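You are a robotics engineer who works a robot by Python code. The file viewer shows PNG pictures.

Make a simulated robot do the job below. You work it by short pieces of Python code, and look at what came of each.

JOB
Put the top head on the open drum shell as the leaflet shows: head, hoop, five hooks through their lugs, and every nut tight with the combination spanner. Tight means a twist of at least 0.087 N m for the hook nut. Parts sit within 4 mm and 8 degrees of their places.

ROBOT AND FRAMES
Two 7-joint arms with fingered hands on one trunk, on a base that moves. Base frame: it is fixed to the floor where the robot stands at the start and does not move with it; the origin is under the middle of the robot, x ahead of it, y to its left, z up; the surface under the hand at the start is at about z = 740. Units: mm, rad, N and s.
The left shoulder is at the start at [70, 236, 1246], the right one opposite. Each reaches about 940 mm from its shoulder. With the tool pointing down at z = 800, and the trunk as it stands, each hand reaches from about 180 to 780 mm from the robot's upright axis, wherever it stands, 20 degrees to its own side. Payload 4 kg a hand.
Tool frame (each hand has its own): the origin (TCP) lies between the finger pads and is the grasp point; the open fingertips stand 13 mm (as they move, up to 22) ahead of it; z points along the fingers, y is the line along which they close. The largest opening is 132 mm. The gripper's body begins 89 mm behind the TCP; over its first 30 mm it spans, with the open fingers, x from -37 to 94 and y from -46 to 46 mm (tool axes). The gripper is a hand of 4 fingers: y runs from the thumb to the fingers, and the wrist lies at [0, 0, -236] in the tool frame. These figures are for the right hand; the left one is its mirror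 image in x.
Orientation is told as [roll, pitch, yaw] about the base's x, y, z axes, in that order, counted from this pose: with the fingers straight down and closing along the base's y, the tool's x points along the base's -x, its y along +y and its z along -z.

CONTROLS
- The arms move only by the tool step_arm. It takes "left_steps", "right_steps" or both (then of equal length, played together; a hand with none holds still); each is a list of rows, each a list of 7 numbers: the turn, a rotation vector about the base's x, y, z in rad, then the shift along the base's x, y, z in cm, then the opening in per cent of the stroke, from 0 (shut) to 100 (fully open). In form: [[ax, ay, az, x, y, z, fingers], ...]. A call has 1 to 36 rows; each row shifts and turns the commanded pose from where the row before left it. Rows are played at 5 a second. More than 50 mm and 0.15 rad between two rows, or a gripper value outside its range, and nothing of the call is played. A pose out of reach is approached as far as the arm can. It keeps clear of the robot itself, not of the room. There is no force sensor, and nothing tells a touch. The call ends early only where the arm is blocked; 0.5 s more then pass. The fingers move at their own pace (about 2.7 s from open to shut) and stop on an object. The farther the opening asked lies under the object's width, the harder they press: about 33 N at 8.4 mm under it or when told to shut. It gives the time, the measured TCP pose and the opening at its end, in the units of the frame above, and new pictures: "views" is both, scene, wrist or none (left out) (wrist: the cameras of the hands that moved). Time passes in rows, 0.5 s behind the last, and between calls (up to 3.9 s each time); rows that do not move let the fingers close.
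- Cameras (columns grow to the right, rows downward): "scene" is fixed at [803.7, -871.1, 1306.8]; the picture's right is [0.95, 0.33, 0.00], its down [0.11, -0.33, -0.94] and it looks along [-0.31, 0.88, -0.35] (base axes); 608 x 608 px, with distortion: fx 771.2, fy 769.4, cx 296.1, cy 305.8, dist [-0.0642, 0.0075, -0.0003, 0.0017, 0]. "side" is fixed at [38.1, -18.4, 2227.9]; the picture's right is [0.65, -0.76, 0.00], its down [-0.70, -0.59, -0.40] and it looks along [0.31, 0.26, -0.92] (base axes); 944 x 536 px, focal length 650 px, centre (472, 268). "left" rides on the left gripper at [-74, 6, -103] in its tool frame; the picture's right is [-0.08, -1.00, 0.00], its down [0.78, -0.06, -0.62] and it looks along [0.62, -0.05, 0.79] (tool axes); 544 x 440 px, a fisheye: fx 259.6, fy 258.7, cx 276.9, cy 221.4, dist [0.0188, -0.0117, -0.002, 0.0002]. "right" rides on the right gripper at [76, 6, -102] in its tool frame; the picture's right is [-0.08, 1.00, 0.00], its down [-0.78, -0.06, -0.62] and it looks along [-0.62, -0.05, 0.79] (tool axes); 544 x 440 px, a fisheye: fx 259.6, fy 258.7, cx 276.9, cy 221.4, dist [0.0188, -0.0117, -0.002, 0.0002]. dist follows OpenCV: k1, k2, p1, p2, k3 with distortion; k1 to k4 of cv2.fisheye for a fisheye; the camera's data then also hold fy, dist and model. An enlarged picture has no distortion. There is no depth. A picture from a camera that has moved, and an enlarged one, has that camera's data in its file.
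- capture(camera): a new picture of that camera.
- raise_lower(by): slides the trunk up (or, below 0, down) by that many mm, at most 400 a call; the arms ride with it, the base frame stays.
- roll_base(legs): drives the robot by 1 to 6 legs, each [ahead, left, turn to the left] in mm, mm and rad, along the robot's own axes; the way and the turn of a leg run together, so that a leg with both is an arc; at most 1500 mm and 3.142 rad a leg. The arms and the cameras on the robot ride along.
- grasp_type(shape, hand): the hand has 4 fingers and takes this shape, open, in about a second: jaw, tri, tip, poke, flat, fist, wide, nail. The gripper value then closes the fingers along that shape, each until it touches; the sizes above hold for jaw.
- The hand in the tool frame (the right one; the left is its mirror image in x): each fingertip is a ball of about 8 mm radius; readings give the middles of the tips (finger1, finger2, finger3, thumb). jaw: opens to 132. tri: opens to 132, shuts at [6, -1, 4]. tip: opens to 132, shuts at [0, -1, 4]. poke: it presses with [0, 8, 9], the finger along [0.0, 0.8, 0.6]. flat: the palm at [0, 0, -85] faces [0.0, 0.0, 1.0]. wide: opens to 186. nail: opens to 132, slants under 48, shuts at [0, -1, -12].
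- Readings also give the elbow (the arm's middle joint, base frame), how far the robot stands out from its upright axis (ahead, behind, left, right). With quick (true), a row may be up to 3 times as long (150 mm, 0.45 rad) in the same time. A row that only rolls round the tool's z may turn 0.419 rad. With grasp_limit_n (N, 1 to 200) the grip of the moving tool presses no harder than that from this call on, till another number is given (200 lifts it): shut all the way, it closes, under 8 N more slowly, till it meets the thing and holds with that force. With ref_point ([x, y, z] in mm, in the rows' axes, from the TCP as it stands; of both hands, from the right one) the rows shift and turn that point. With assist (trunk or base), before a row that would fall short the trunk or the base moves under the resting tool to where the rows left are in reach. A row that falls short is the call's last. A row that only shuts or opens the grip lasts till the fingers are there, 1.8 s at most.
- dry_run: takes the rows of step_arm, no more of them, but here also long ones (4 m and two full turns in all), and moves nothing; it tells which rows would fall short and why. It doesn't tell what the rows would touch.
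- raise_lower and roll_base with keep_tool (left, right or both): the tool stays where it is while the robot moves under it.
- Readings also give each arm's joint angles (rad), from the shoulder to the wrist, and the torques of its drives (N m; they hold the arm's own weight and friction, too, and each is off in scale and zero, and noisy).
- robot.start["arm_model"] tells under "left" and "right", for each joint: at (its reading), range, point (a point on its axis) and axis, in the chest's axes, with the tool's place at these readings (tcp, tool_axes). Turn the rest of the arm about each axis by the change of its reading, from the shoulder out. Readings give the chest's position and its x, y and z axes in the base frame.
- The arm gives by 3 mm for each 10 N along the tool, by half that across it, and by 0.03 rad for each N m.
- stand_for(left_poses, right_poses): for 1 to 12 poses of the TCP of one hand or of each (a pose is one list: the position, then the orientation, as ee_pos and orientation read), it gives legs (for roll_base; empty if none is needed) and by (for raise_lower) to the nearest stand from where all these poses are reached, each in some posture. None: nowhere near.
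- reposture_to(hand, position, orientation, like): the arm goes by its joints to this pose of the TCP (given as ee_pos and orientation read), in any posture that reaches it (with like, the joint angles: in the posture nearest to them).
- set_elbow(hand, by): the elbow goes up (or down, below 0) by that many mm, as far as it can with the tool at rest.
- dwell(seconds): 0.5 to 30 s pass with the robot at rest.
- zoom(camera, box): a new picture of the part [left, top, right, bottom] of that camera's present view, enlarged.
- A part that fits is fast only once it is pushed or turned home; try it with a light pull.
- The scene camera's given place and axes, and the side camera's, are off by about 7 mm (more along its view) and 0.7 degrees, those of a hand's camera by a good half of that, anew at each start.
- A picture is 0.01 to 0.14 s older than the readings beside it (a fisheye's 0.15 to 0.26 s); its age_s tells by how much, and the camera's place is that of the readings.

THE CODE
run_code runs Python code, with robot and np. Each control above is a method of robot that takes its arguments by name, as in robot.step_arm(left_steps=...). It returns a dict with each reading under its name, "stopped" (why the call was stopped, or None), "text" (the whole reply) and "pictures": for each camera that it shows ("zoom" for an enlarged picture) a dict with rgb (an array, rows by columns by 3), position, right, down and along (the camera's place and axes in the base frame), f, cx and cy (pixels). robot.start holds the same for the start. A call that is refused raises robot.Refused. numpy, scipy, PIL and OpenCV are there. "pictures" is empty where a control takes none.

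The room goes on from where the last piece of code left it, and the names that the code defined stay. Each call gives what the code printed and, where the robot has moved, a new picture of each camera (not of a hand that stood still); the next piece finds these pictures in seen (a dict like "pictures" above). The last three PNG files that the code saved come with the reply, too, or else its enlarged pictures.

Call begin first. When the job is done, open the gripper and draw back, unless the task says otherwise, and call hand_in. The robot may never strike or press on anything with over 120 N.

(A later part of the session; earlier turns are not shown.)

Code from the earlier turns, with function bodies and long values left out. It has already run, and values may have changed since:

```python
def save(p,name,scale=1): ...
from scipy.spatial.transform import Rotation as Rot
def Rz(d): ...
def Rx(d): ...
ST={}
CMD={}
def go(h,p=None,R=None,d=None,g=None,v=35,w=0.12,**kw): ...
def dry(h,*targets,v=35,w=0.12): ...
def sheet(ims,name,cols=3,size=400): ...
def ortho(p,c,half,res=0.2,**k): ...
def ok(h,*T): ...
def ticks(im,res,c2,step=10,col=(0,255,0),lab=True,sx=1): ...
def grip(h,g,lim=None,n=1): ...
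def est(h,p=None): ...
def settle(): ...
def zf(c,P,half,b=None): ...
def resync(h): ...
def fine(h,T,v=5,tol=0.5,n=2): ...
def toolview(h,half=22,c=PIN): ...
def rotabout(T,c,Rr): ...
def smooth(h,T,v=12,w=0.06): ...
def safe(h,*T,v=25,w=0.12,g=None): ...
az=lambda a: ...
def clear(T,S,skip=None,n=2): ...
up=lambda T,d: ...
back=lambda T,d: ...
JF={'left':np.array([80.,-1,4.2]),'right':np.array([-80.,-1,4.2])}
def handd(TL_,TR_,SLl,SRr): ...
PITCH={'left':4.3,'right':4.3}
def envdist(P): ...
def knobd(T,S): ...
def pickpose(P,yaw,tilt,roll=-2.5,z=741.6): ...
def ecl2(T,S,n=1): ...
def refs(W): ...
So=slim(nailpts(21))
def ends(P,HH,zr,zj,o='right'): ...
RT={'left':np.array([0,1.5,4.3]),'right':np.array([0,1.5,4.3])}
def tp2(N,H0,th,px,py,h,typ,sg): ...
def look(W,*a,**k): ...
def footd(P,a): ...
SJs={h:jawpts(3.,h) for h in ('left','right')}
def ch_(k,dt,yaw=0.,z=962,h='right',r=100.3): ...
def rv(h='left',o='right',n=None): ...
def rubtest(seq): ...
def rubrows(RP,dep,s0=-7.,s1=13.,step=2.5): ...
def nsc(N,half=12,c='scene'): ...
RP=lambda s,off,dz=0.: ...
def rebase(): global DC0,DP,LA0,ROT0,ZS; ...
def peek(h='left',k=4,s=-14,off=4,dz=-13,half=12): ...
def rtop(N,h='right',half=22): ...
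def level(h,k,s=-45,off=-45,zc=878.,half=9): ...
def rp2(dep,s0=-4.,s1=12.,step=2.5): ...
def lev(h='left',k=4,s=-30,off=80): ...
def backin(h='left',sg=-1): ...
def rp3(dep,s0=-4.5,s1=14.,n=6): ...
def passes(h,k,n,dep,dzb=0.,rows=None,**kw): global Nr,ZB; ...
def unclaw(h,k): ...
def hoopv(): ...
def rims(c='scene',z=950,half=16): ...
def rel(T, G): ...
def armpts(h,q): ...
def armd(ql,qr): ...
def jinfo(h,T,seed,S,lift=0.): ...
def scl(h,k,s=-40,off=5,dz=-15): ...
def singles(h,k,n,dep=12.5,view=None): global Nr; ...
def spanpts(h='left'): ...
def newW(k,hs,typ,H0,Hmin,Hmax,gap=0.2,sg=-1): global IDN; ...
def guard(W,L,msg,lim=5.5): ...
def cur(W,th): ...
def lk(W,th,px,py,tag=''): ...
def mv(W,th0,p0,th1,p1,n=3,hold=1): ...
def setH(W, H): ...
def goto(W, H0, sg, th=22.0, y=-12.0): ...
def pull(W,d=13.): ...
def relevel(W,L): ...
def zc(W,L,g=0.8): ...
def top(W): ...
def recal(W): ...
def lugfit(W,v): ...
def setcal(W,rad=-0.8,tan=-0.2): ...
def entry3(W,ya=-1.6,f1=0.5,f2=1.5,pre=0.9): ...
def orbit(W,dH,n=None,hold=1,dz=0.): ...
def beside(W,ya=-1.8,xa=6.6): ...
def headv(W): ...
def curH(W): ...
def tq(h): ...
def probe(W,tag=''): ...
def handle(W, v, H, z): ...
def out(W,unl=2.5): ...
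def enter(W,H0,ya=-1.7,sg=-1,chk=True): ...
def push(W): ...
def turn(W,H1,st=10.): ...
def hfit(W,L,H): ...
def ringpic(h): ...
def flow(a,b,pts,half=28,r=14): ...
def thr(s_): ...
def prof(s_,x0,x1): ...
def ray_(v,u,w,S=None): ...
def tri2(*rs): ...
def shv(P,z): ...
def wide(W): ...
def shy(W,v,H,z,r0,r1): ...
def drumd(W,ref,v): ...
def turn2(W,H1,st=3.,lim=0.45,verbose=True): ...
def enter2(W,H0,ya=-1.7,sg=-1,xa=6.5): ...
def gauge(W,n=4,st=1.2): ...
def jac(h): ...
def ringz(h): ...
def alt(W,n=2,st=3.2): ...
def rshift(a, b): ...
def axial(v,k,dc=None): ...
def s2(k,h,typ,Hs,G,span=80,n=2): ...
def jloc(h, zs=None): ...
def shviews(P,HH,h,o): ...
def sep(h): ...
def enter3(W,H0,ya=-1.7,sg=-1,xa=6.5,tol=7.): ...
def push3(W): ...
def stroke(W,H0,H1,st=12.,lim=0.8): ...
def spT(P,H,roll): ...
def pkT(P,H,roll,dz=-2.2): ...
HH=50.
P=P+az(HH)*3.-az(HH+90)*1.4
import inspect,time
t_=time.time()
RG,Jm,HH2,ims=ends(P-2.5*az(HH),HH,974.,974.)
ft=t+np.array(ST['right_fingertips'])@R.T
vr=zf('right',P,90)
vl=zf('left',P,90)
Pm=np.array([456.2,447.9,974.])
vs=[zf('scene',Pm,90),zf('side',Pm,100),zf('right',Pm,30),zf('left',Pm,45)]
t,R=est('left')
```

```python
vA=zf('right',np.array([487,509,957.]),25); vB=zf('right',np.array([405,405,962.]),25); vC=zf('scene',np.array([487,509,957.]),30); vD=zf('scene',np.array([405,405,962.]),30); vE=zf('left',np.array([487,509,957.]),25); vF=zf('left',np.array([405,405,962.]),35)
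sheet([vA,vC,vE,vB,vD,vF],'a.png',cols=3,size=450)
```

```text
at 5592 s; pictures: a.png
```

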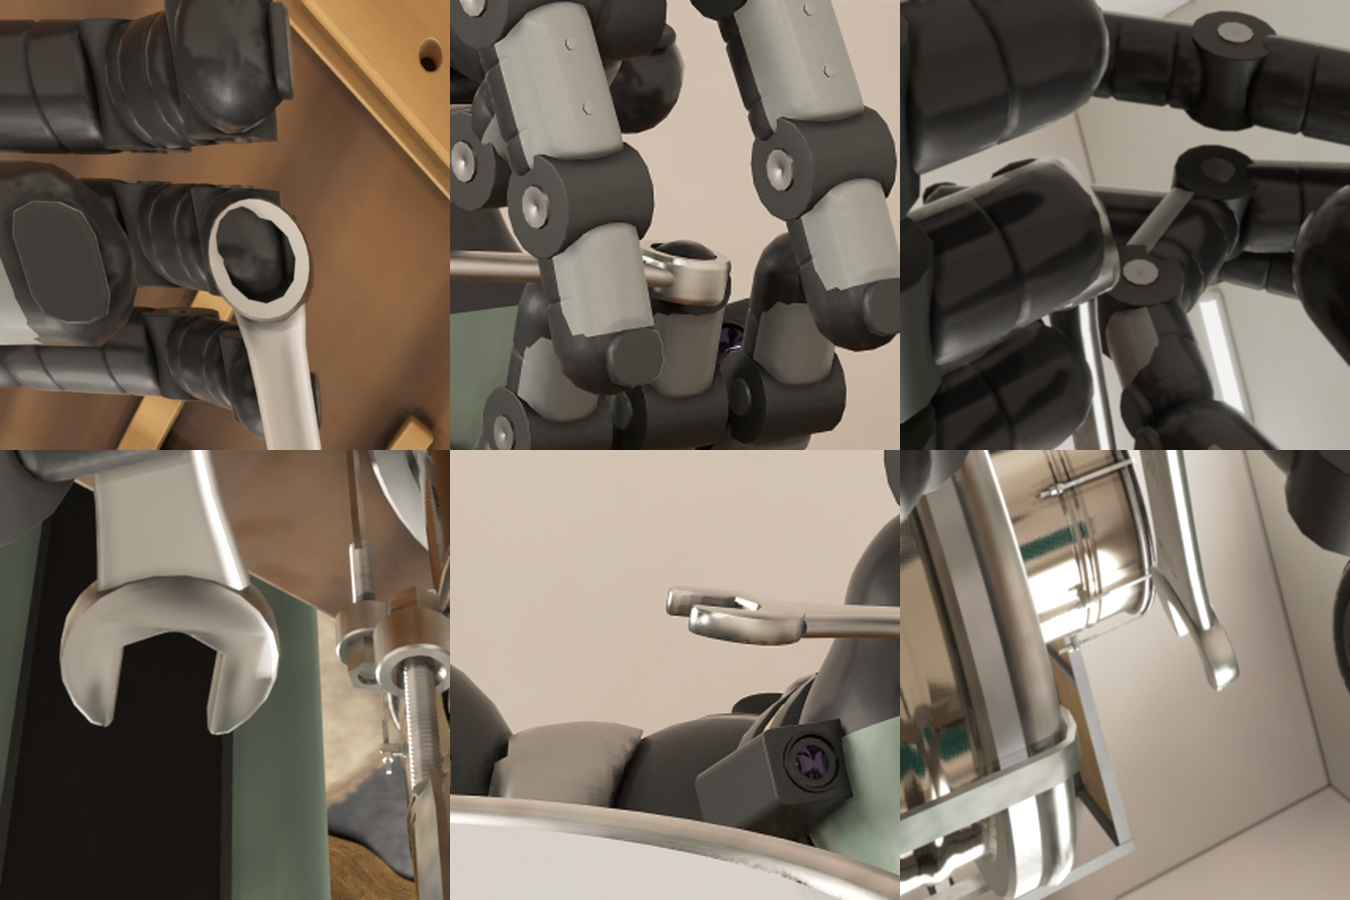

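```python
Rg,e1=tri2(ray_(vA,260,258,450),ray_(vC,688-450,268,450)); Jw,e2=tri2(ray_(vB,168,235,450),ray_(vD,722-450,610-450,450)); 
Jw2,e3=tri2(ray_(vB,168,235,450),ray_(vF,1200-900,645-450,450))
print(Rg.round(1),e1,Jw.round(1),e2,Jw2.round(1),e3)
for J_ in (Jw,Jw2):
    d=Rg-J_; print(np.linalg.norm(d),np.degrees(np.arctan2(d[1],d[0])),np.degrees(np.arcsin(d[2]/np.linalg.norm(d))))
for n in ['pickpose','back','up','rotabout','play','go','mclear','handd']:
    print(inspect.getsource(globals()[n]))
import linecache
ks=sorted([k for k in linecache.cache if k.startswith('code') or 'code' in k],key=lambda s:int(''.join(c for c in s if c.isdigit()) or 0))
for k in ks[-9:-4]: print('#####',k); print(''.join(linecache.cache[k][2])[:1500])
```

```text
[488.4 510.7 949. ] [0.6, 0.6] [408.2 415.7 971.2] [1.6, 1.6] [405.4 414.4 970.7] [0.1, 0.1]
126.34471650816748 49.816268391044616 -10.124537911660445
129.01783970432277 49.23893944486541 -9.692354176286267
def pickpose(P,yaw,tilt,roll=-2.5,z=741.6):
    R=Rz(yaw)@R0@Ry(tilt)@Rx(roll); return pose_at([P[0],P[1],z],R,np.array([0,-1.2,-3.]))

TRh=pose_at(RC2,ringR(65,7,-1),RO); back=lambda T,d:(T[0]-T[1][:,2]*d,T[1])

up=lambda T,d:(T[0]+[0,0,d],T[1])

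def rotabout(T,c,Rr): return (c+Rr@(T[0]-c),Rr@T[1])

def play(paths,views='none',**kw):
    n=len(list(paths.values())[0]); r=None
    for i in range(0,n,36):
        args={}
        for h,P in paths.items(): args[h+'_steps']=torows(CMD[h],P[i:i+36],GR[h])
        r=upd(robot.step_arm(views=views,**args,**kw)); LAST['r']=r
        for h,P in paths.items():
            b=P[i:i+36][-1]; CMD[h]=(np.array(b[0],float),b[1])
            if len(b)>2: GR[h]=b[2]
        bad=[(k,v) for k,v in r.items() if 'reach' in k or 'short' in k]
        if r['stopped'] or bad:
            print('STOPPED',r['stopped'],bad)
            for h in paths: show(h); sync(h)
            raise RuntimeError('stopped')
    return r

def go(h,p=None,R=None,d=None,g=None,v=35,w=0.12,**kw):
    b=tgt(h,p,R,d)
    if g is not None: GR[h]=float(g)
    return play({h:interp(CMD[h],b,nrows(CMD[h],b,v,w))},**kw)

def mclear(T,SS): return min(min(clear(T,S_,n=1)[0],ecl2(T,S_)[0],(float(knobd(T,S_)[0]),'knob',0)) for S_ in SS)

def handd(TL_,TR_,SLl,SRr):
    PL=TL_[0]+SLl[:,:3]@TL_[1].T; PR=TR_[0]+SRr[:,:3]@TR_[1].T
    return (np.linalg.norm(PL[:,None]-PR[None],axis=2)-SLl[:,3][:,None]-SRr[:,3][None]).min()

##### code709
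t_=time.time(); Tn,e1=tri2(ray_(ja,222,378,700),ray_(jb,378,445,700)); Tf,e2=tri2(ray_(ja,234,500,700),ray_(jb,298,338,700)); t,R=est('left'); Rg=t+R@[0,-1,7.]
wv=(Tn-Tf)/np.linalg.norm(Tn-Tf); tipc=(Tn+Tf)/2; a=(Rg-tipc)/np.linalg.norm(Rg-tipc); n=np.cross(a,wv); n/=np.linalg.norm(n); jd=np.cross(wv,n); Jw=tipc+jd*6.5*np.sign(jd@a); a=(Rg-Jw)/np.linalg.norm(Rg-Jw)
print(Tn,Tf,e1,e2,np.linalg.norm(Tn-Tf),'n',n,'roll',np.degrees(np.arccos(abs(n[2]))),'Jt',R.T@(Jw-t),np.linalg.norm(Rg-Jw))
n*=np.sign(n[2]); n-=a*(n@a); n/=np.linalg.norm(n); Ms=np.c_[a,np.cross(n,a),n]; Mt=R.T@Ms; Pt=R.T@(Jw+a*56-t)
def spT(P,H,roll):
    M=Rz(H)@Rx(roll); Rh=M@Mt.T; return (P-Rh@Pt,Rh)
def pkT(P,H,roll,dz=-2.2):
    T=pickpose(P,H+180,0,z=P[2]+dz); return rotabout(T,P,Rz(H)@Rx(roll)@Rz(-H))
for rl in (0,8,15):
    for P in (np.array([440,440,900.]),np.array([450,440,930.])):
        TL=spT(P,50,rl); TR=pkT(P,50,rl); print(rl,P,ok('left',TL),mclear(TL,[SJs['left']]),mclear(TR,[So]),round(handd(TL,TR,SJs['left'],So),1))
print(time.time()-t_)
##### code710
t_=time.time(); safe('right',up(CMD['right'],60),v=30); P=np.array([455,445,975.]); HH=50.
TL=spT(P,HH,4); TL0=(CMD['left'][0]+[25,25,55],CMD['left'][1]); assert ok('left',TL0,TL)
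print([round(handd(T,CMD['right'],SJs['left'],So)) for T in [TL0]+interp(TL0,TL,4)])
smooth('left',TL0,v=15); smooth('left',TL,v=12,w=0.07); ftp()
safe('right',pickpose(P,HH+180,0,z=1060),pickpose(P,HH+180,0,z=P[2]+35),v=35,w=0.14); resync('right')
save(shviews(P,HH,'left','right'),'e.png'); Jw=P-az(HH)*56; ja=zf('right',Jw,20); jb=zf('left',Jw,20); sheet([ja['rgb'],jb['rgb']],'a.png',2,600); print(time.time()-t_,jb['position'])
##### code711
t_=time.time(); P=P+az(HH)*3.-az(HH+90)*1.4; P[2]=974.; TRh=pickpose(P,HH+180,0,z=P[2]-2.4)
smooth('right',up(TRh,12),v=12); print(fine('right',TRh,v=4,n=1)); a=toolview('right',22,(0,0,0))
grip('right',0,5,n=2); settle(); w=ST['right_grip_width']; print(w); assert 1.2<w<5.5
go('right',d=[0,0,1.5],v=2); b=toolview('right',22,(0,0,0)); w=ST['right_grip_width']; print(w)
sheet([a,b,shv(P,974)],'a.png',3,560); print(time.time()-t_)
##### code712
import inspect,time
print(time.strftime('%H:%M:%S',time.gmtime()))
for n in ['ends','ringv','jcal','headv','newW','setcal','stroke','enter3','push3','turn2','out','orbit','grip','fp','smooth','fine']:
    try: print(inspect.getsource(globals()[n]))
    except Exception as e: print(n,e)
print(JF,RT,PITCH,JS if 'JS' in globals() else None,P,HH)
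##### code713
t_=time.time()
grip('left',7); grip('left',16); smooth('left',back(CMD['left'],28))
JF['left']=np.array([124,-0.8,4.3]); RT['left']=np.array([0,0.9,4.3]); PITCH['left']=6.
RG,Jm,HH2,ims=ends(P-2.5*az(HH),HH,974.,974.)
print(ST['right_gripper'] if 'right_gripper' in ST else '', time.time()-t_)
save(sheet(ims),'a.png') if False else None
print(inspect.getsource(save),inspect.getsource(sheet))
at 5592 s; pictures: none, as the robot has not moved
```

```python
t_=time.time(); Jw=np.array([407,415.,971]); a=(Rg-Jw)/np.linalg.norm(Rg-Jw); HH=float(np.degrees(np.arctan2(a[1],a[0]))); P=Rg-a*64
ax=np.cross(az(HH),a); RRt=Rot.from_rotvec(ax/np.linalg.norm(ax)*np.arcsin(np.linalg.norm(ax))).as_matrix()
TRh=rotabout(pickpose(P,HH+180,0,z=P[2]-2.4),P,RRt); print(P,HH,ok('right',back(TRh,14),TRh),handd(CMD['left'],TRh,SJs['left'],So))
smooth('right',up(CMD['right'],10),v=10); grip('right',14); smooth('right',back(TRh,14),v=10); print(fine('right',back(TRh,5),v=4,n=1))
a_=toolview('right',22,(0,0,0)); sheet([a_,zf('scene',P,30),zf('left',P,25)],'a.png',3,500); print(time.time()-t_)
```

```text
[447.571 462.68  960.031] 49.605806657771886 True 26.651945854641294
[ 0.836  0.219 -0.177]
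23.25602102279663
at 5600 s; pictures: scene, right, side, a.png
```

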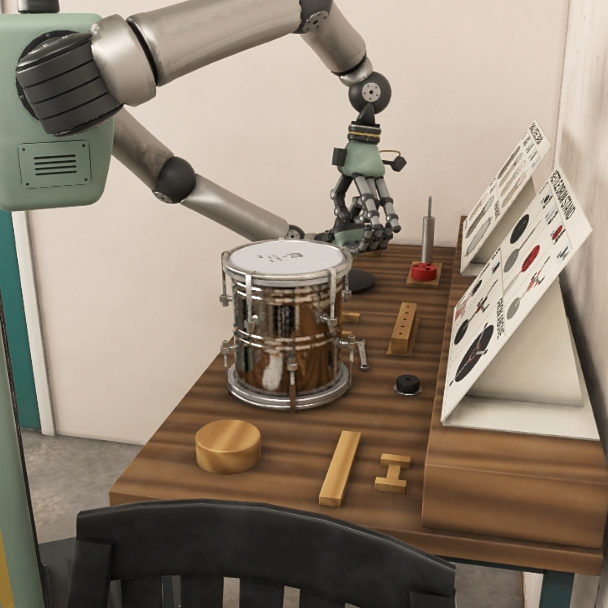

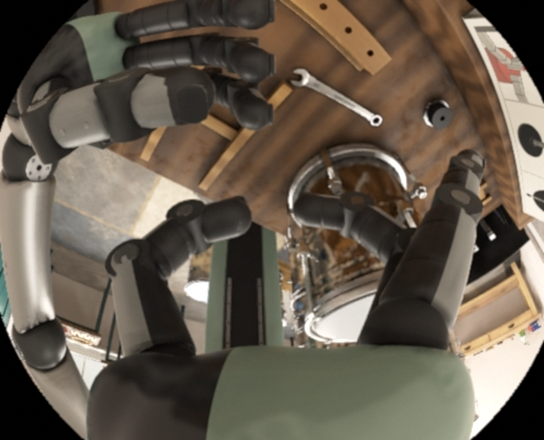

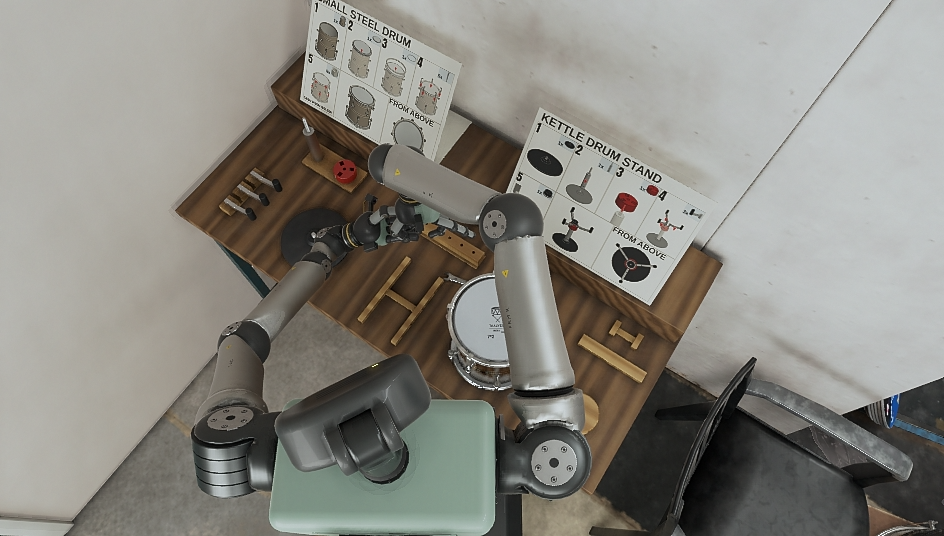

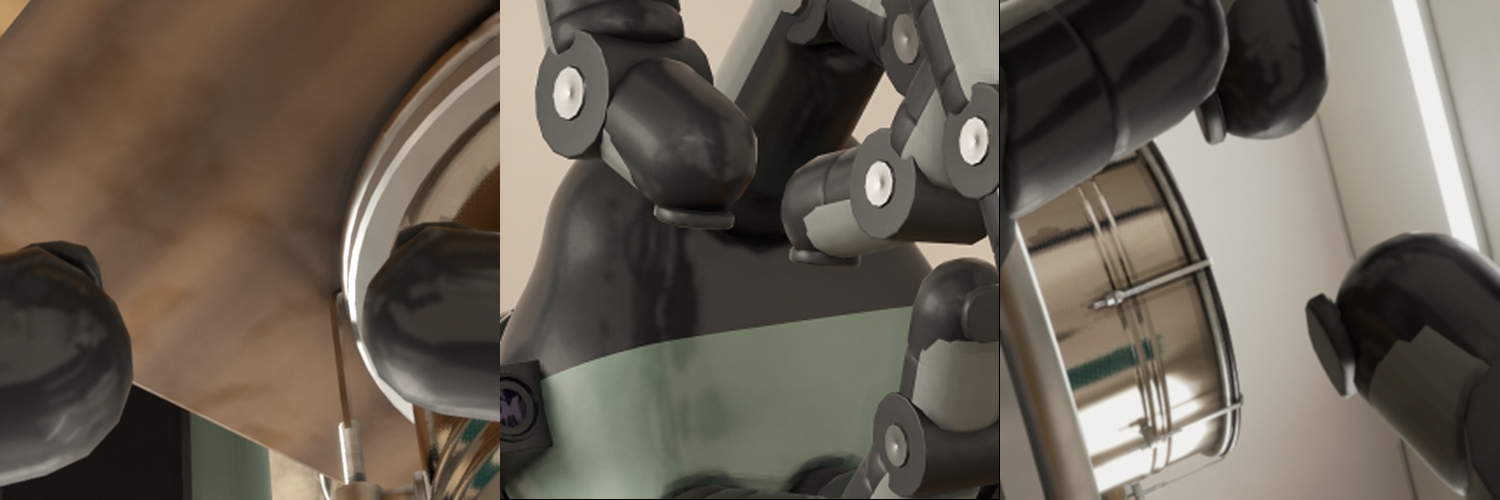

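```python
t_=time.time()
v=zf('right',np.array([490,350,742.]),95); im=ortho(v,np.array([490,350,744.]),100,0.25); save(ticks(im,0.25,0,10,lab=False) if False else im,'a.png')
```

```text
    a=R@(J-RT[h]); a/=np.linalg.norm(a); b=-az(H)*np.cos(np.radians(TILTF[h](H)))-[0,0,np.sin(np.radians(TILTF[h](H)))]; w=np.cross(a,b); R=Rot.from_rotvec(w*np.arcsin(min(np.linalg.norm(w),1))/(np.linalg.norm(w)+1e-12)).as_matrix()@R
    return pose_at(N,R,J)

at 5600 s; pictures: a.png
```

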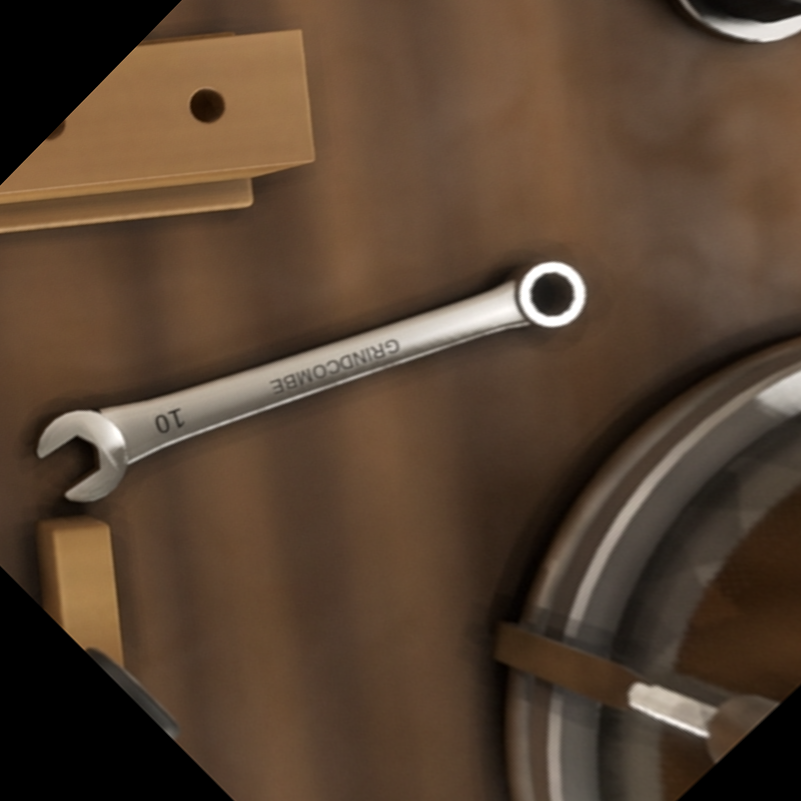

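```python
t_=time.time(); HH=289.1; P=np.array([493.3,378,742.])
for tl in (0,-10,10):
    T=pickpose(P,HH-180,tl); print(tl,ok('right',T),ok('right',up(T,250)),clear(T,So,n=2),ecl2(T,So,2),clear(up(T,120),So,n=1))
print(ST['right_joint angles'],ST["right joints allow a turn about the tool's z of"]); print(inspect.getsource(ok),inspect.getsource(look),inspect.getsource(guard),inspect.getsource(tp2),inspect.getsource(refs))
print(time.time()-t_)
```

```text
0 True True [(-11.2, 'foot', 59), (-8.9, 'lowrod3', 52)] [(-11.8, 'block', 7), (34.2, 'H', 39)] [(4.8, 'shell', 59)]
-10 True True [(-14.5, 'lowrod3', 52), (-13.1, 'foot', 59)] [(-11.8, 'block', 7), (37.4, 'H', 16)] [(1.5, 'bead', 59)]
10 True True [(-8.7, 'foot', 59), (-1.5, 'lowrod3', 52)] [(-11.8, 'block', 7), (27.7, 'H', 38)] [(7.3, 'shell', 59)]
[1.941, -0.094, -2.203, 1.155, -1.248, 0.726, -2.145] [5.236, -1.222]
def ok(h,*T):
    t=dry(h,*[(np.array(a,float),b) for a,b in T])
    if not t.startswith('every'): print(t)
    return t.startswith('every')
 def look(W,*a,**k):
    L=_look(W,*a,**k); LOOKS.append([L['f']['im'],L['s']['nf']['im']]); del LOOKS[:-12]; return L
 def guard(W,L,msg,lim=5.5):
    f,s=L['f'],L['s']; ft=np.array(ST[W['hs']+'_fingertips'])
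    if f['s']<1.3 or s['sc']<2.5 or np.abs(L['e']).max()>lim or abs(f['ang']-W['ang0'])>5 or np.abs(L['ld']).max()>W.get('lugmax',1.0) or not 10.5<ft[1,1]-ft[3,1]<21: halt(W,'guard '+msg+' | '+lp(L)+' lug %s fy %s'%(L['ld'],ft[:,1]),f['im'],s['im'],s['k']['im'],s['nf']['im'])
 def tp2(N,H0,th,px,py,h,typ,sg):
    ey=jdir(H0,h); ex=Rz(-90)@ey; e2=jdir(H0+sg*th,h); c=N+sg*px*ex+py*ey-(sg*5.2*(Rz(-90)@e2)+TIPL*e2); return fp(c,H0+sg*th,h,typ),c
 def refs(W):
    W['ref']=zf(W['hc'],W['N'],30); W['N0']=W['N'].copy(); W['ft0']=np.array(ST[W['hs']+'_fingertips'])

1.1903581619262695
at 5600 s; pictures: scene, side
```

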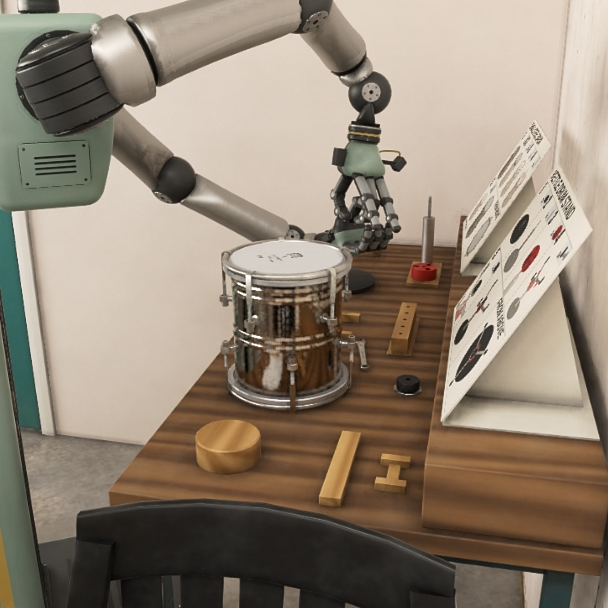

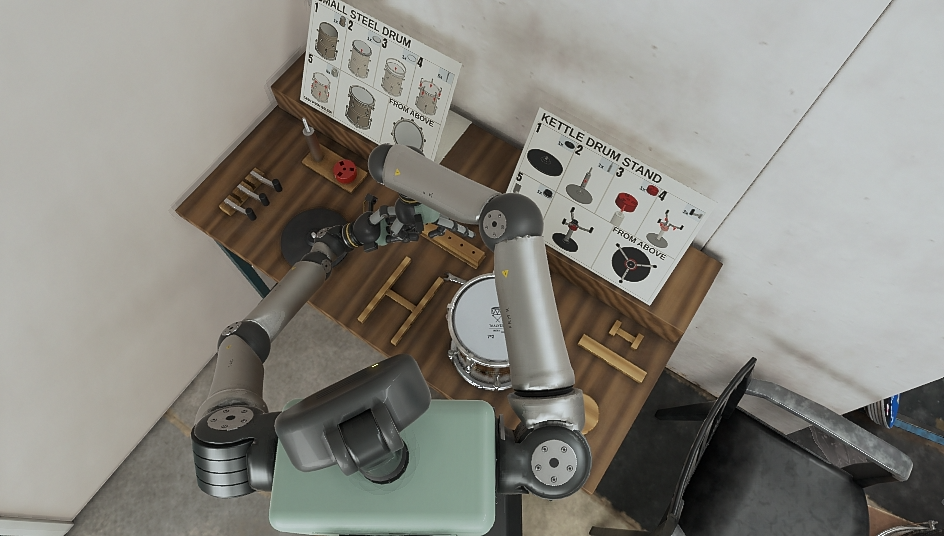

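```python
t_=time.time(); J0=np.array([475.5,431,742.]); res=[]
for s in (50,58,66,74,84,95,105,124):
    for yw in ([109+d for d in (-30,-20,-10,0,10,20,30)]+[289+d for d in (-30,-20,-10,0,10,20,30)] if s<120 else range(0,360,20)):
        T=pickpose(J0+az(HH)*s,yw,0); c=min(min(clear(up(T,u),So,n=1)[0],ecl2(up(T,u),So)[0],(float(knobd(up(T,u),So)[0]),'knob',0)) for u in (0,60,130,200)); res.append((s,yw,c))
for s in sorted(set(r[0] for r in res)): print(s,[(r[1],round(r[2][0]),r[2][1]) for r in res if r[0]==s and r[2][0]>-4])
print(So[[7,52,59]],time.time()-t_)
```

```text
50 []
58 []
66 [(259, 0, 'block')]
74 [(89, -2, 'hook3'), (259, 3, 'hook3')]
84 []
95 [(279, -1, 'hoop')]
105 []
124 []
[[  0.    -46.425 -35.     11.75 ]
 [ 23.     76.    -40.5    10.5  ]
 [ 23.    102.    -11.7     8.5  ]] 0.8967092037200928
at 5600 s; pictures: none, as the robot has not moved
```

```python
t_=time.time(); SoL=So.copy(); SoL[:,0]*=-1; res=[]
for s in (58,62,66,70,74,78):
    for yw in (254,259,264,269,274,279):
        T=pickpose(J0+az(HH)*s,yw,0); c=min(min(clear(up(T,u),SoL,n=1)[0],ecl2(up(T,u),SoL)[0],(float(knobd(up(T,u),SoL)[0]),'knob',0)) for u in (0,60,130,200)); res.append((s,yw,c))
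for s in sorted(set(r[0] for r in res)): print(s,[(r[1],round(r[2][0]),r[2][1],r[2][2]) for r in res if r[0]==s and r[2][0]>-6])
T=pickpose(J0+az(HH)*70,262,0); print(ST['left_joint angles']); print(dry('left',up(CMD['left'],60),up(T,260),T))
```

```text
58 [(254, -4, 'bead', 88)]
62 [(254, -6, 'bead', 88)]
66 []
70 []
74 [(259, -6, 'bead', 88), (264, -3, 'hook3', 87), (269, -4, 'block', 38)]
78 [(264, -1, 'bead', 88), (269, -2, 'block', 37), (274, -6, 'block', 38)]
[0.731, 0.367, -1.133, 0.855, 0.236, 1.358, -2.005]
left hand would fall short: row 2, 3 (row 2: the arm would meet the other arm; short by 52.0 mm and 0.925 rad; no clear posture reaches the last pose from here; it does with the base 100.0 mm ahead and 0.0 to the left; it does with the tool turned by [0.262, -0.035, 0.017] rad about the base axes; with assist the robot looks for a place from which the rows are in reach)
left fingertips at the last pose, as now bent (base frame): [[515.0, 340.0, 735.0], [519.0, 363.0, 735.0], [521.0, 386.0, 735.0], [480.0, 368.0, 735.0]]
at 5600 s; pictures: scene, side
```

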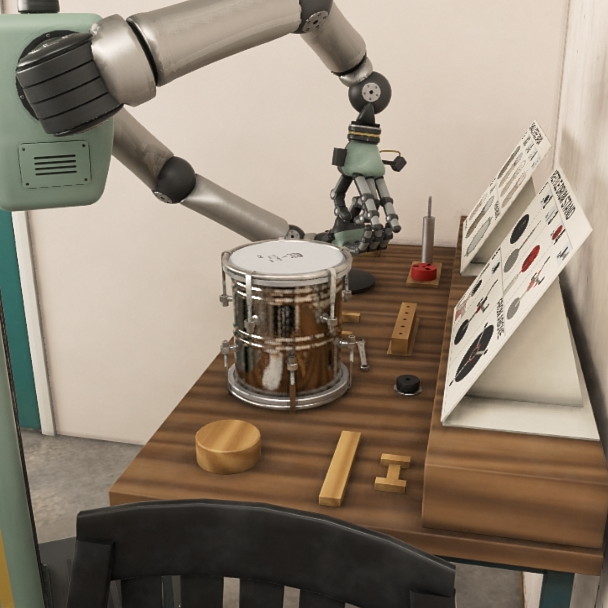

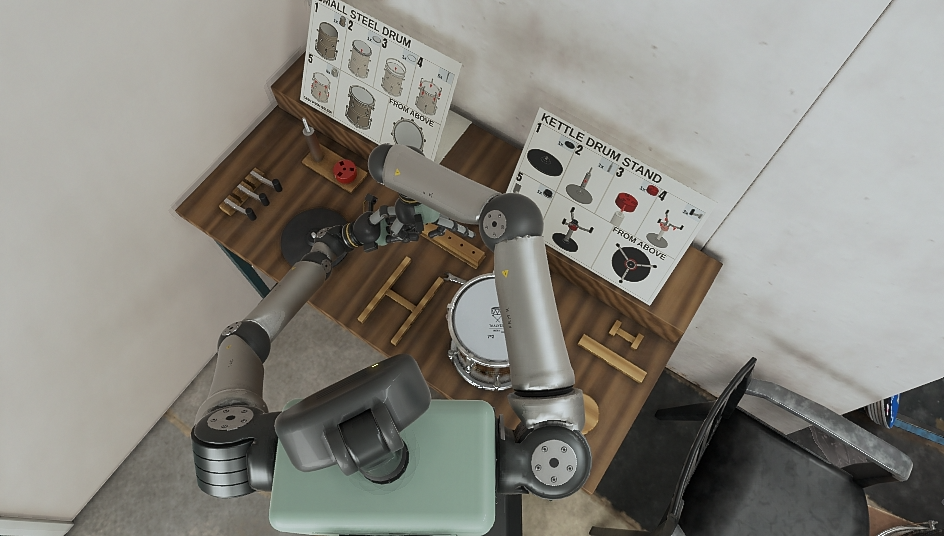

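```python
t_=time.time(); res=[]
for s in (66,70,74,78):
    for yw in (260,265,270,275,280):
        for tl in (-20,-12,12,20):
            T=pickpose(J0+az(HH)*s,yw,tl); c=min(min(clear(Q,SoL,n=1)[0],ecl2(Q,SoL)[0],(float(knobd(Q,SoL)[0]),'knob',0)) for Q in [back(T,u) for u in (0,50,110,180)]); res.append((c[0],s,yw,tl,c))
res.sort(reverse=True); print([r[1:] for r in res[:10]])
Tr=pickpose([430,120],200,0,z=1090); print(ok('right',up(CMD['right'],110),Tr)); safe('right',up(CMD['right'],110),Tr,v=48,w=0.14)
s,yw,tl=res[0][1:4]; T=pickpose(J0+az(HH)*s,yw,tl); print(dry('left',up(CMD['left'],60),back(T,240),T)); print(time.time()-t_)
```

```text
[(74, 260, -12, (-3.7, 'hook3', 88)), (78, 265, -12, (-5.9, 'block', 37)), (78, 260, -12, (-6.6, 'hook3', 88)), (70, 260, -12, (-6.9, 'block', 37)), (78, 260, -20, (-7.5, 'block', 36)), (74, 265, -12, (-8.7, 'block', 37)), (78, 265, -20, (-9.0, 'block', 36)), (74, 265, -20, (-9.0, 'block', 36)), (74, 260, -20, (-9.0, 'block', 36)), (70, 260, -20, (-9.0, 'block', 36))]
True
left hand would fall short: row 2, 3 (row 2: the arm is stretched; short by 72.0 mm and 1.623 rad; another posture of the arm reaches the last pose; with assist the robot looks for a place from which the rows are in reach)
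left fingertips at the last pose, as now bent (base frame): [[515.0, 335.0, 740.0], [520.0, 357.0, 736.0], [523.0, 379.0, 731.0], [482.0, 363.0, 735.0]]
5.925602436065674
at 5604 s; pictures: scene, right, side
```

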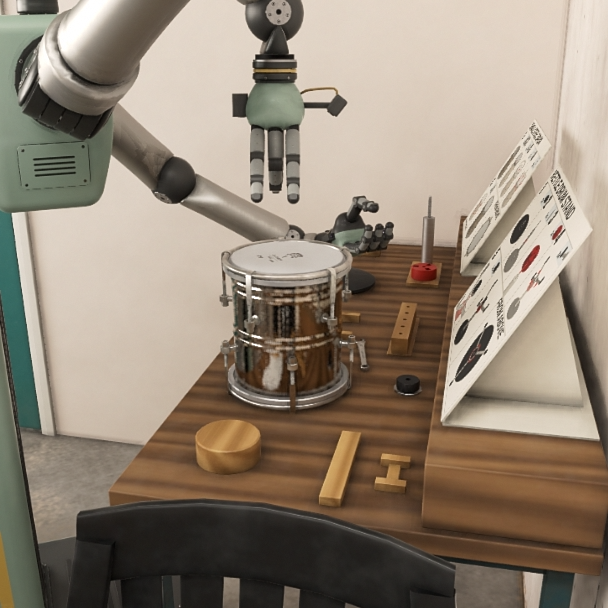

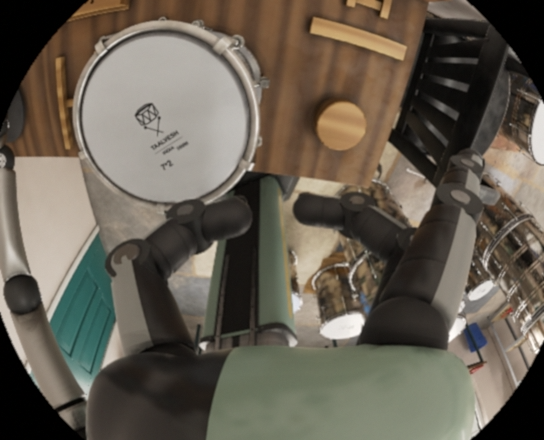

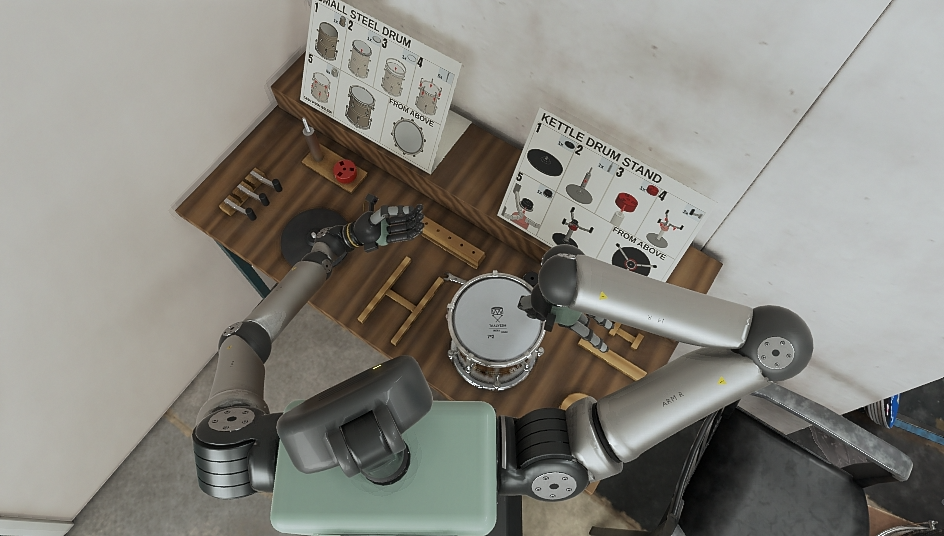

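```python
t_=time.time(); res=[]
def cl_(T,S,us=(0,110)): return min(min(clear(up(T,u),S,n=1)[0],ecl2(up(T,u),S)[0],(float(knobd(up(T,u),S)[0]),'knob',0)) for u in us)
SPm=np.array([[x,0,0,r] for x,r in ((-56,12),(-30,6),(0,6),(30,6),(68,9))],float)
for x in range(440,621,30):
    for y in list(range(30,181,30))+[330,360]:
        for H in range(0,360,20):
            Pq=np.array([x,y,743.]); c0=cl_((Pq,Rz(H)),SPm,(0,))
            if c0[0]<6: continue
            c1=cl_(pickpose(Pq,H+180,0),So)
            if c1[0]<3: continue
            c2=cl_(pickpose(Pq+az(H)*18,H,0),So)
            if c2[0]>3: res.append((round(min(c0[0],c1[0],c2[0])),x,y,H))
res.sort(reverse=True); print(res[:25],time.time()-t_)
print([(s,yw,cl_(pickpose(J0+az(HH)*s,yw,0),So,(0,60,130,200))) for s in (70,74,78) for yw in (259,262,265)])
T=pickpose(J0+az(HH)*74,261,0); print(ok('right',up(T,300),T),ST["right joints allow a turn about the tool's z of"])
```

```text
[] 4.020871162414551
[(70, 259, (3.1, 'block', 52)), (70, 262, (-0.3, 'block', 52)), (70, 265, (-3.4, 'block', 53)), (74, 259, (3.1, 'hook3', 85)), (74, 262, (2.9, 'block', 52)), (74, 265, (-0.5, 'block', 52)), (78, 259, (-0.5, 'hook3', 86)), (78, 262, (-0.2, 'hook3', 86)), (78, 265, (-0.8, 'hook3', 83))]
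True [4.363, -1.571]
at 5604 s; pictures: scene, side
```

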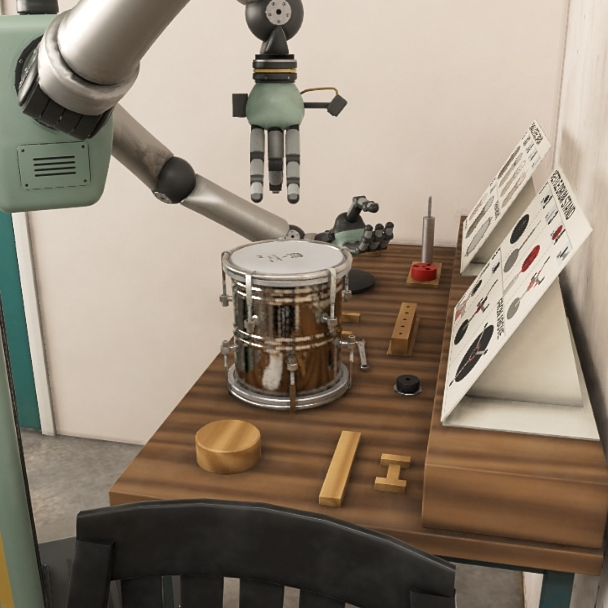

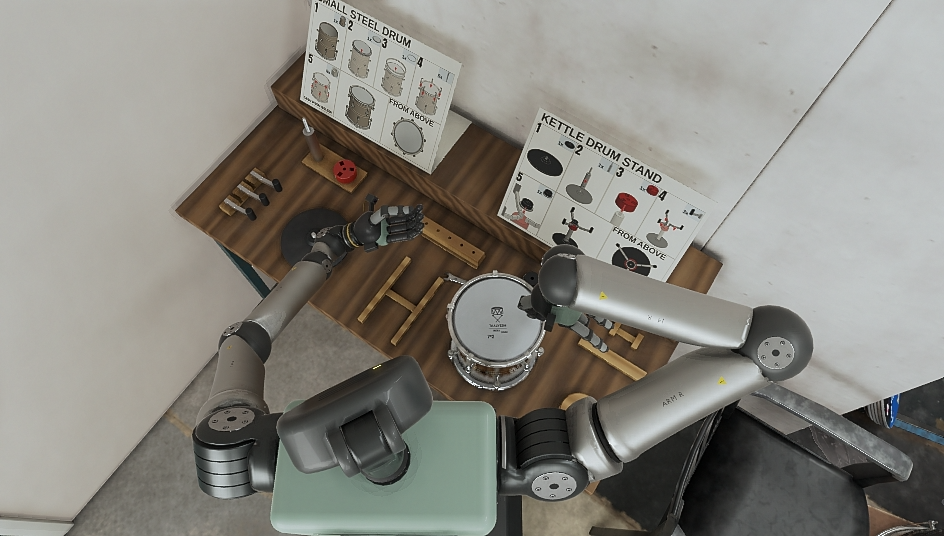

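```python
t_=time.time(); res=[]; print(list(envdist(np.array([[0,0,0.]])).keys()))
for x in range(300,541,20):
    for y in range(-80,121,20):
        for H in range(0,360,15):
            Pq=np.array([x,y,743.]); c0=cl_((Pq,Rz(H)),SPm,(0,))
            if c0[0]<8 or min((Pq+az(H)*d)[0] for d in (-66,76))<275 or min((Pq+az(H)*d)[1] for d in (-66,76))<-100: continue
            c1=cl_(pickpose(Pq,H+180,0),So)
            if c1[0]<5: continue
            c2=cl_(pickpose(Pq+az(H)*18,H,0),So)
            if c2[0]>5: res.append((round(min(c0[0],c1[0],c2[0])),x,y,H))
res.sort(reverse=True); print(res[:40],time.time()-t_)
T=pickpose(J0+az(HH)*74,260,0); safe('left',(CMD['left'][0]+[-70,110,20],CMD['left'][1]),v=45)
print(handd(CMD['left'],up(T,250),SJs['left'],So),handd(CMD['left'],up(T,120),SJs['left'],So))
safe('right',up(T,330),up(T,250),v=48,w=0.14); safe('right',(T[0]+[0,0,75],T[1]),v=40); resync('right')
Pq=J0+az(HH)*74; v=zf('right',Pq,60); save(ortho(v,Pq+[0,0,3.6],60,0.15),'a.png'); print(time.time()-t_)
```

```text
['shelf', 'leaflet', 'block', 'H', 'table', 'puck', 'board', 'chair']
[(11, 320, 60, 285), (11, 300, 60, 285), (10, 300, 80, 270), (8, 320, 40, 105), (8, 300, 60, 90), (8, 300, 40, 105)] 14.203852415084839
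221.50952446056908 181.1682390388993
27.714863777160645
at 5611 s; pictures: scene, right, left, side, a.png
```

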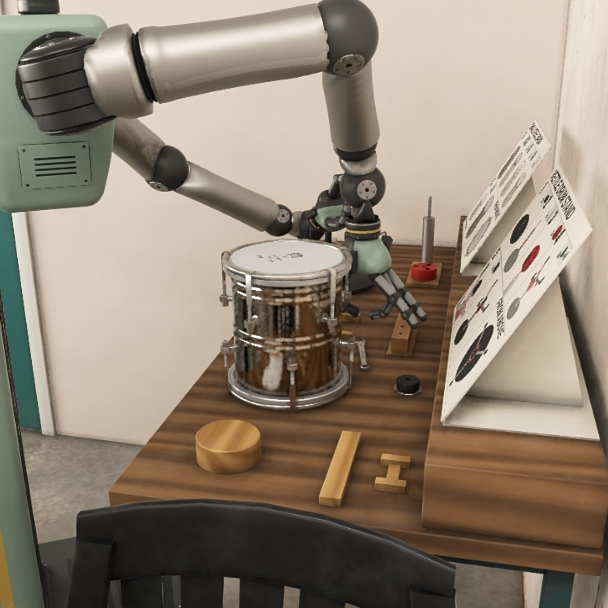

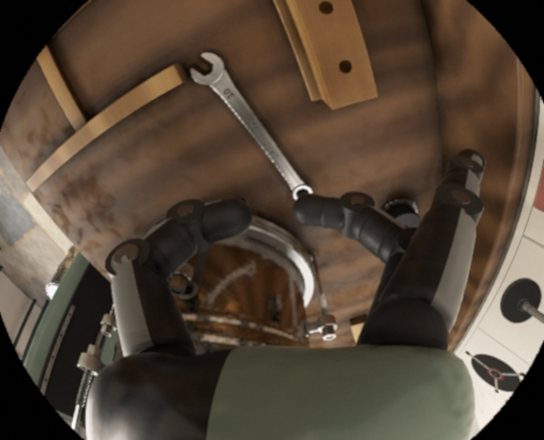

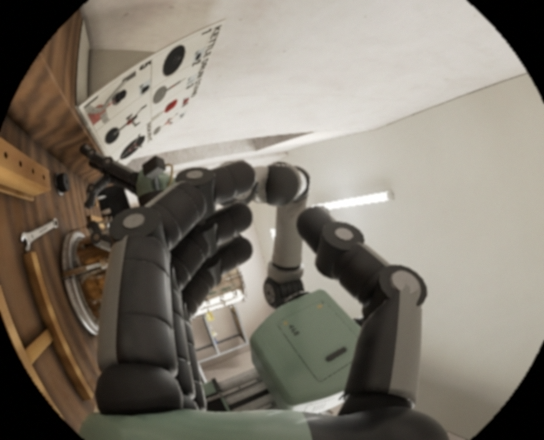

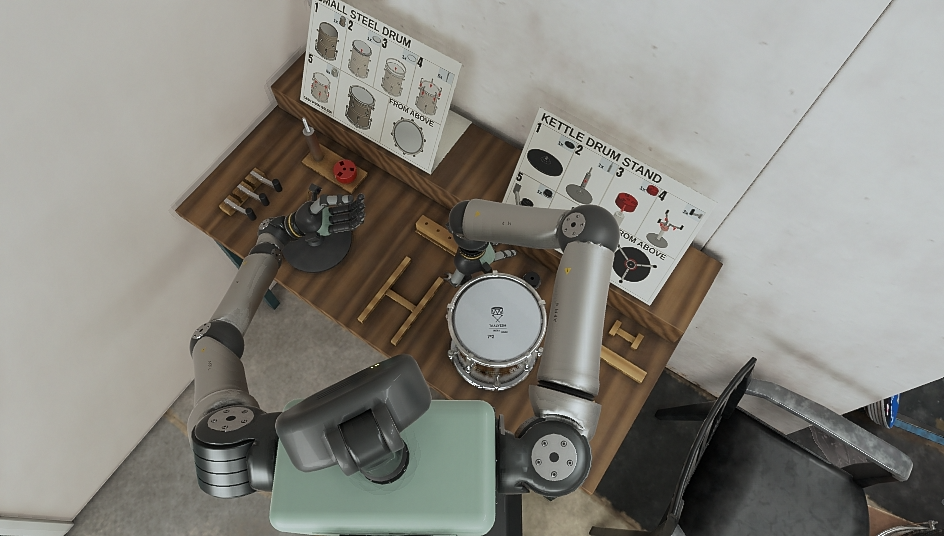

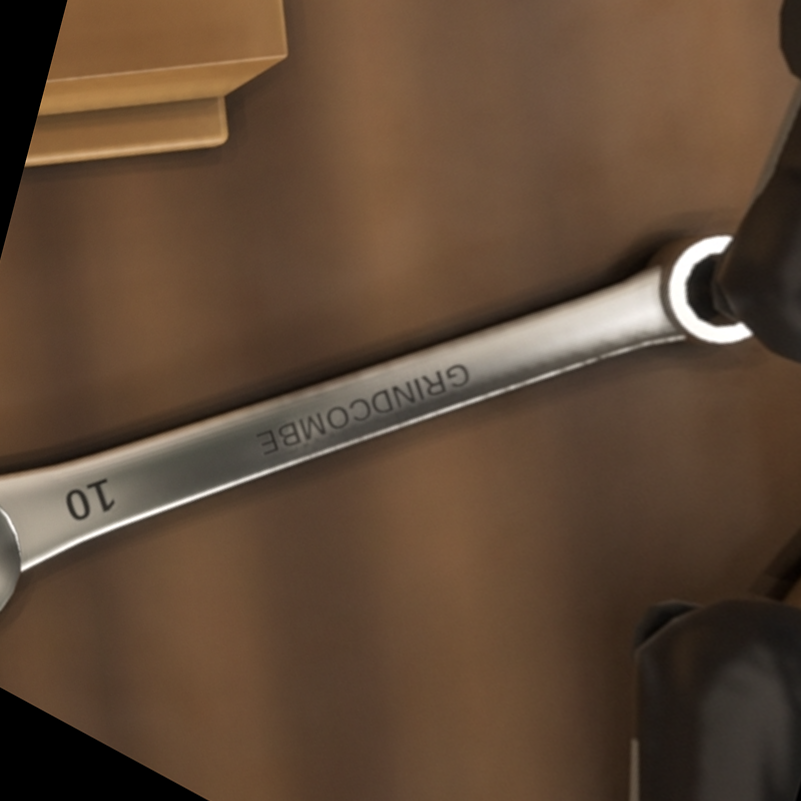

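```python
t_=time.time()
for x,y,H in ((320,60,285),(310,70,278),(320,40,105),(305,55,95)):
    Pq_=np.array([x,y,743.]); A=pickpose(Pq_+az(H)*18,H,0); B=pickpose(Pq_,H+180,0); print(x,y,H,dry('right',up(T,300),up(A,300),A,up(A,110),up(pickpose(Pq_,195,0),110),up(B,110),B)[:150],cl_(A,So),cl_(B,So))
smooth('right',up(T,8),v=22); print(fine('right',T,v=4,n=1)); a_=toolview('right',22,(0,0,0))
grip('right',0,5,n=3); settle(); w=ST['right_grip_width']; print(w); b_=toolview('right',30,(0,0,0)); 
go('right',d=[0,0,16],v=6); settle(); print(ST['right_grip_width']); sheet([a_,b_,toolview('right',70,(0,0,0))],'a.png',3,500); print(time.time()-t_)
```

```text
320 60 285 right hand would fall short: row 2, 3, 4, 5, 6, 7 (row 2: joint 4 at its end (1 is at the shoulder); short by 156.0 mm and 0.175 rad; another posture  (10.9, 'puck', 37) (24.6, 'lug1', 9)
310 70 278 right hand would fall short: row 2, 3, 4, 5, 6, 7 (row 2: joint 4 at its end (1 is at the shoulder); short by 155.0 mm and 0.14 rad; another posture o (10.9, 'puck', 37) (19.8, 'low0', 83)
320 40 105 right hand would fall short: row 2, 3, 4, 5, 6, 7 (row 2: joint 4, 5 at its end (1 is at the shoulder); short by 133.0 mm and 1.012 rad; another postu (28.5, 'lug1', 9) (8.4, 'puck', 37)
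305 55 95 right hand would fall short: row 2, 3, 4, 5, 6, 7 (row 2: joint 4, 5 at its end (1 is at the shoulder); short by 127.0 mm and 1.047 rad; another postu (19.7, 'low0', 83) (9.7, 'puck', 37)
[ 0.9    0.49  -1.284]
7.6
6.1
29.74691653251648
at 5620 s; pictures: scene, right, side, a.png
```

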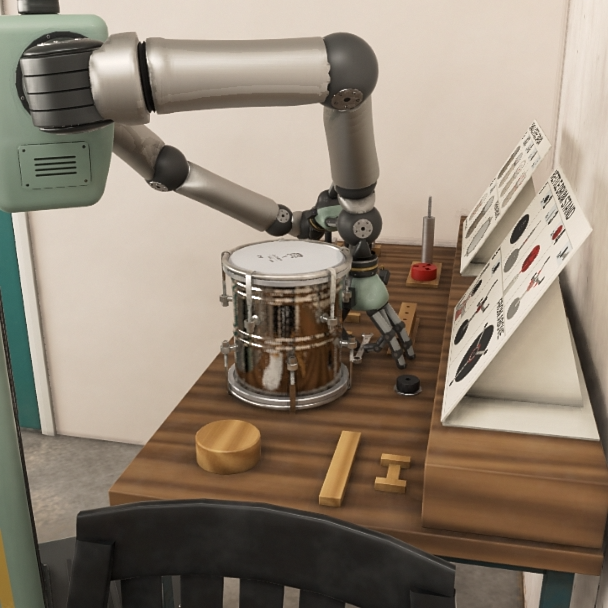

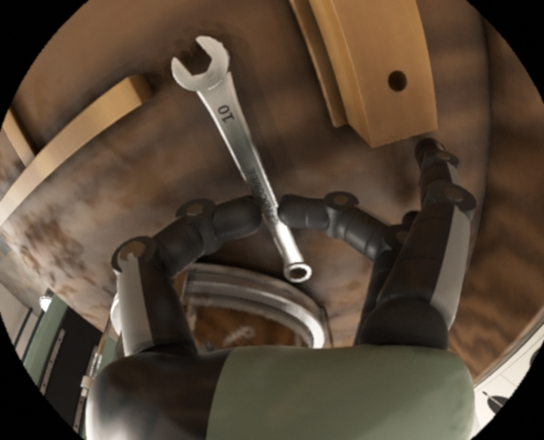

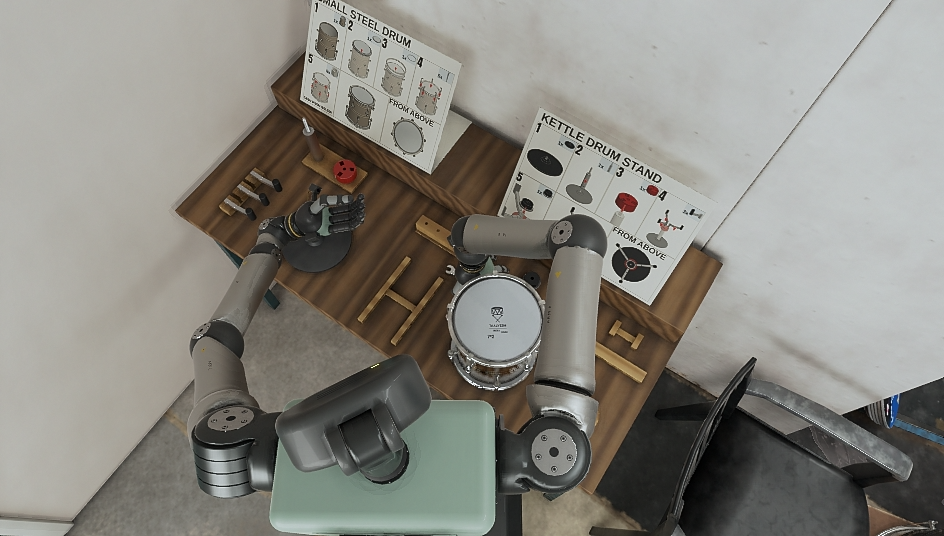

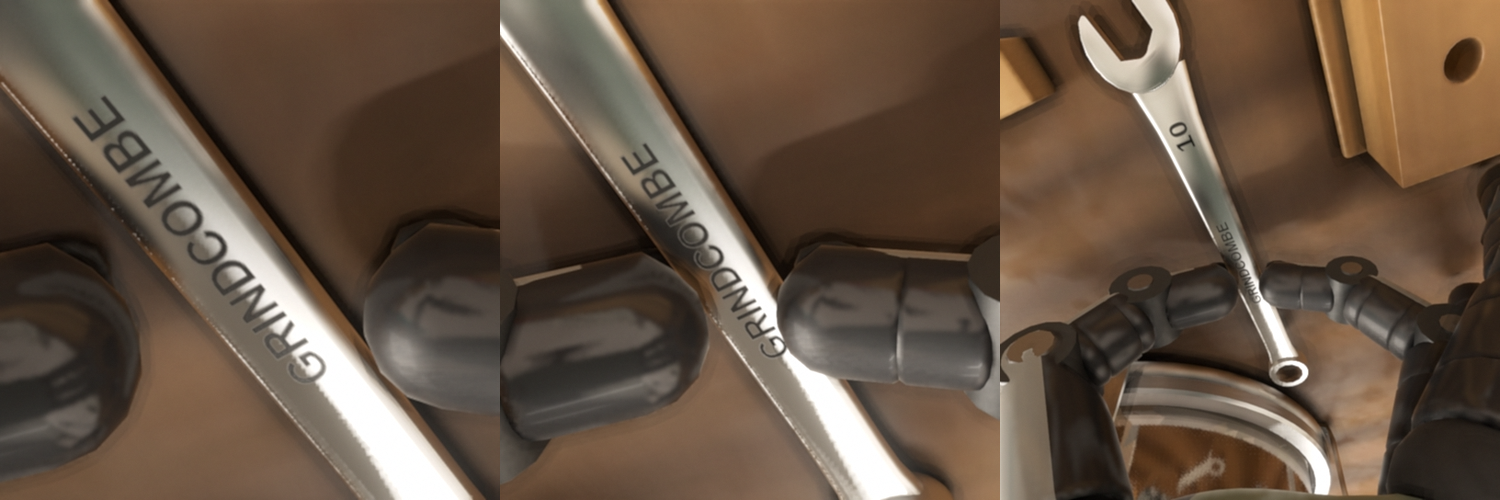

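```python
t_=time.time(); t,R=est('right'); zc_=t[2]+1; c=np.r_[t[:2],zc_]; v=zf('right',c,85); im=ortho(v,c,90,0.25); save(im,'a.png'); print(c,R.round(2))
def revp(Pq,H,off,roll): 
    Pp=Pq+az(H)*18; T=pickpose(Pp,H-off,0,z=742.8); Pp=Pp.copy(); Pp[2]=743.; return rotabout(T,Pp,Rz(H)@Rx(roll)@Rz(-H))
res=[]
for x,y in ((580,140),(570,140),(590,140),(575,125),(590,160),(560,130),(580,150),(565,115)):
    for H in (0,12,24,34,45,180,195,210,165,150):
        Pq=np.array([x,y,743.]); c0=cl_((Pq,Rz(H)),SPm,(0,)); c1=cl_(pickpose(Pq,H+180,0),So)
        if min(c0[0],c1[0])<3: continue
        for rl in (0,8,15):
            c2=cl_(revp(Pq,H,17,rl),So); res.append((round(min(c0[0],c1[0],c2[0])),x,y,H,rl,c2[1]))
res.sort(reverse=True); print(res[:14],time.time()-t_); save(zf('scene',c,90),'b.png')
```

```text
[501.478 359.521 753.557] [[ 0.18  0.98  0.05]
 [ 0.98 -0.18 -0.  ]
 [ 0.    0.05 -1.  ]]
[(9, 570, 140, 34, 15, 'lowrod2'), (7, 575, 125, 34, 15, 'shelf'), (6, 575, 125, 34, 8, 'knob'), (5, 580, 140, 24, 15, 'shelf'), (4, 580, 150, 24, 15, 'shelf'), (4, 575, 125, 34, 0, 'knob'), (3, 580, 140, 34, 15, 'shelf'), (3, 570, 140, 34, 8, 'knob'), (2, 580, 150, 34, 15, 'shelf'), (1, 570, 140, 34, 0, 'knob'), (0, 560, 130, 34, 15, 'lowrod2'), (-2, 580, 150, 34, 8, 'knob'), (-2, 580, 150, 24, 8, 'knob'), (-2, 580, 140, 34, 8, 'knob')] 4.269565105438232
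at 5620 s; pictures: a.png, b.png
```

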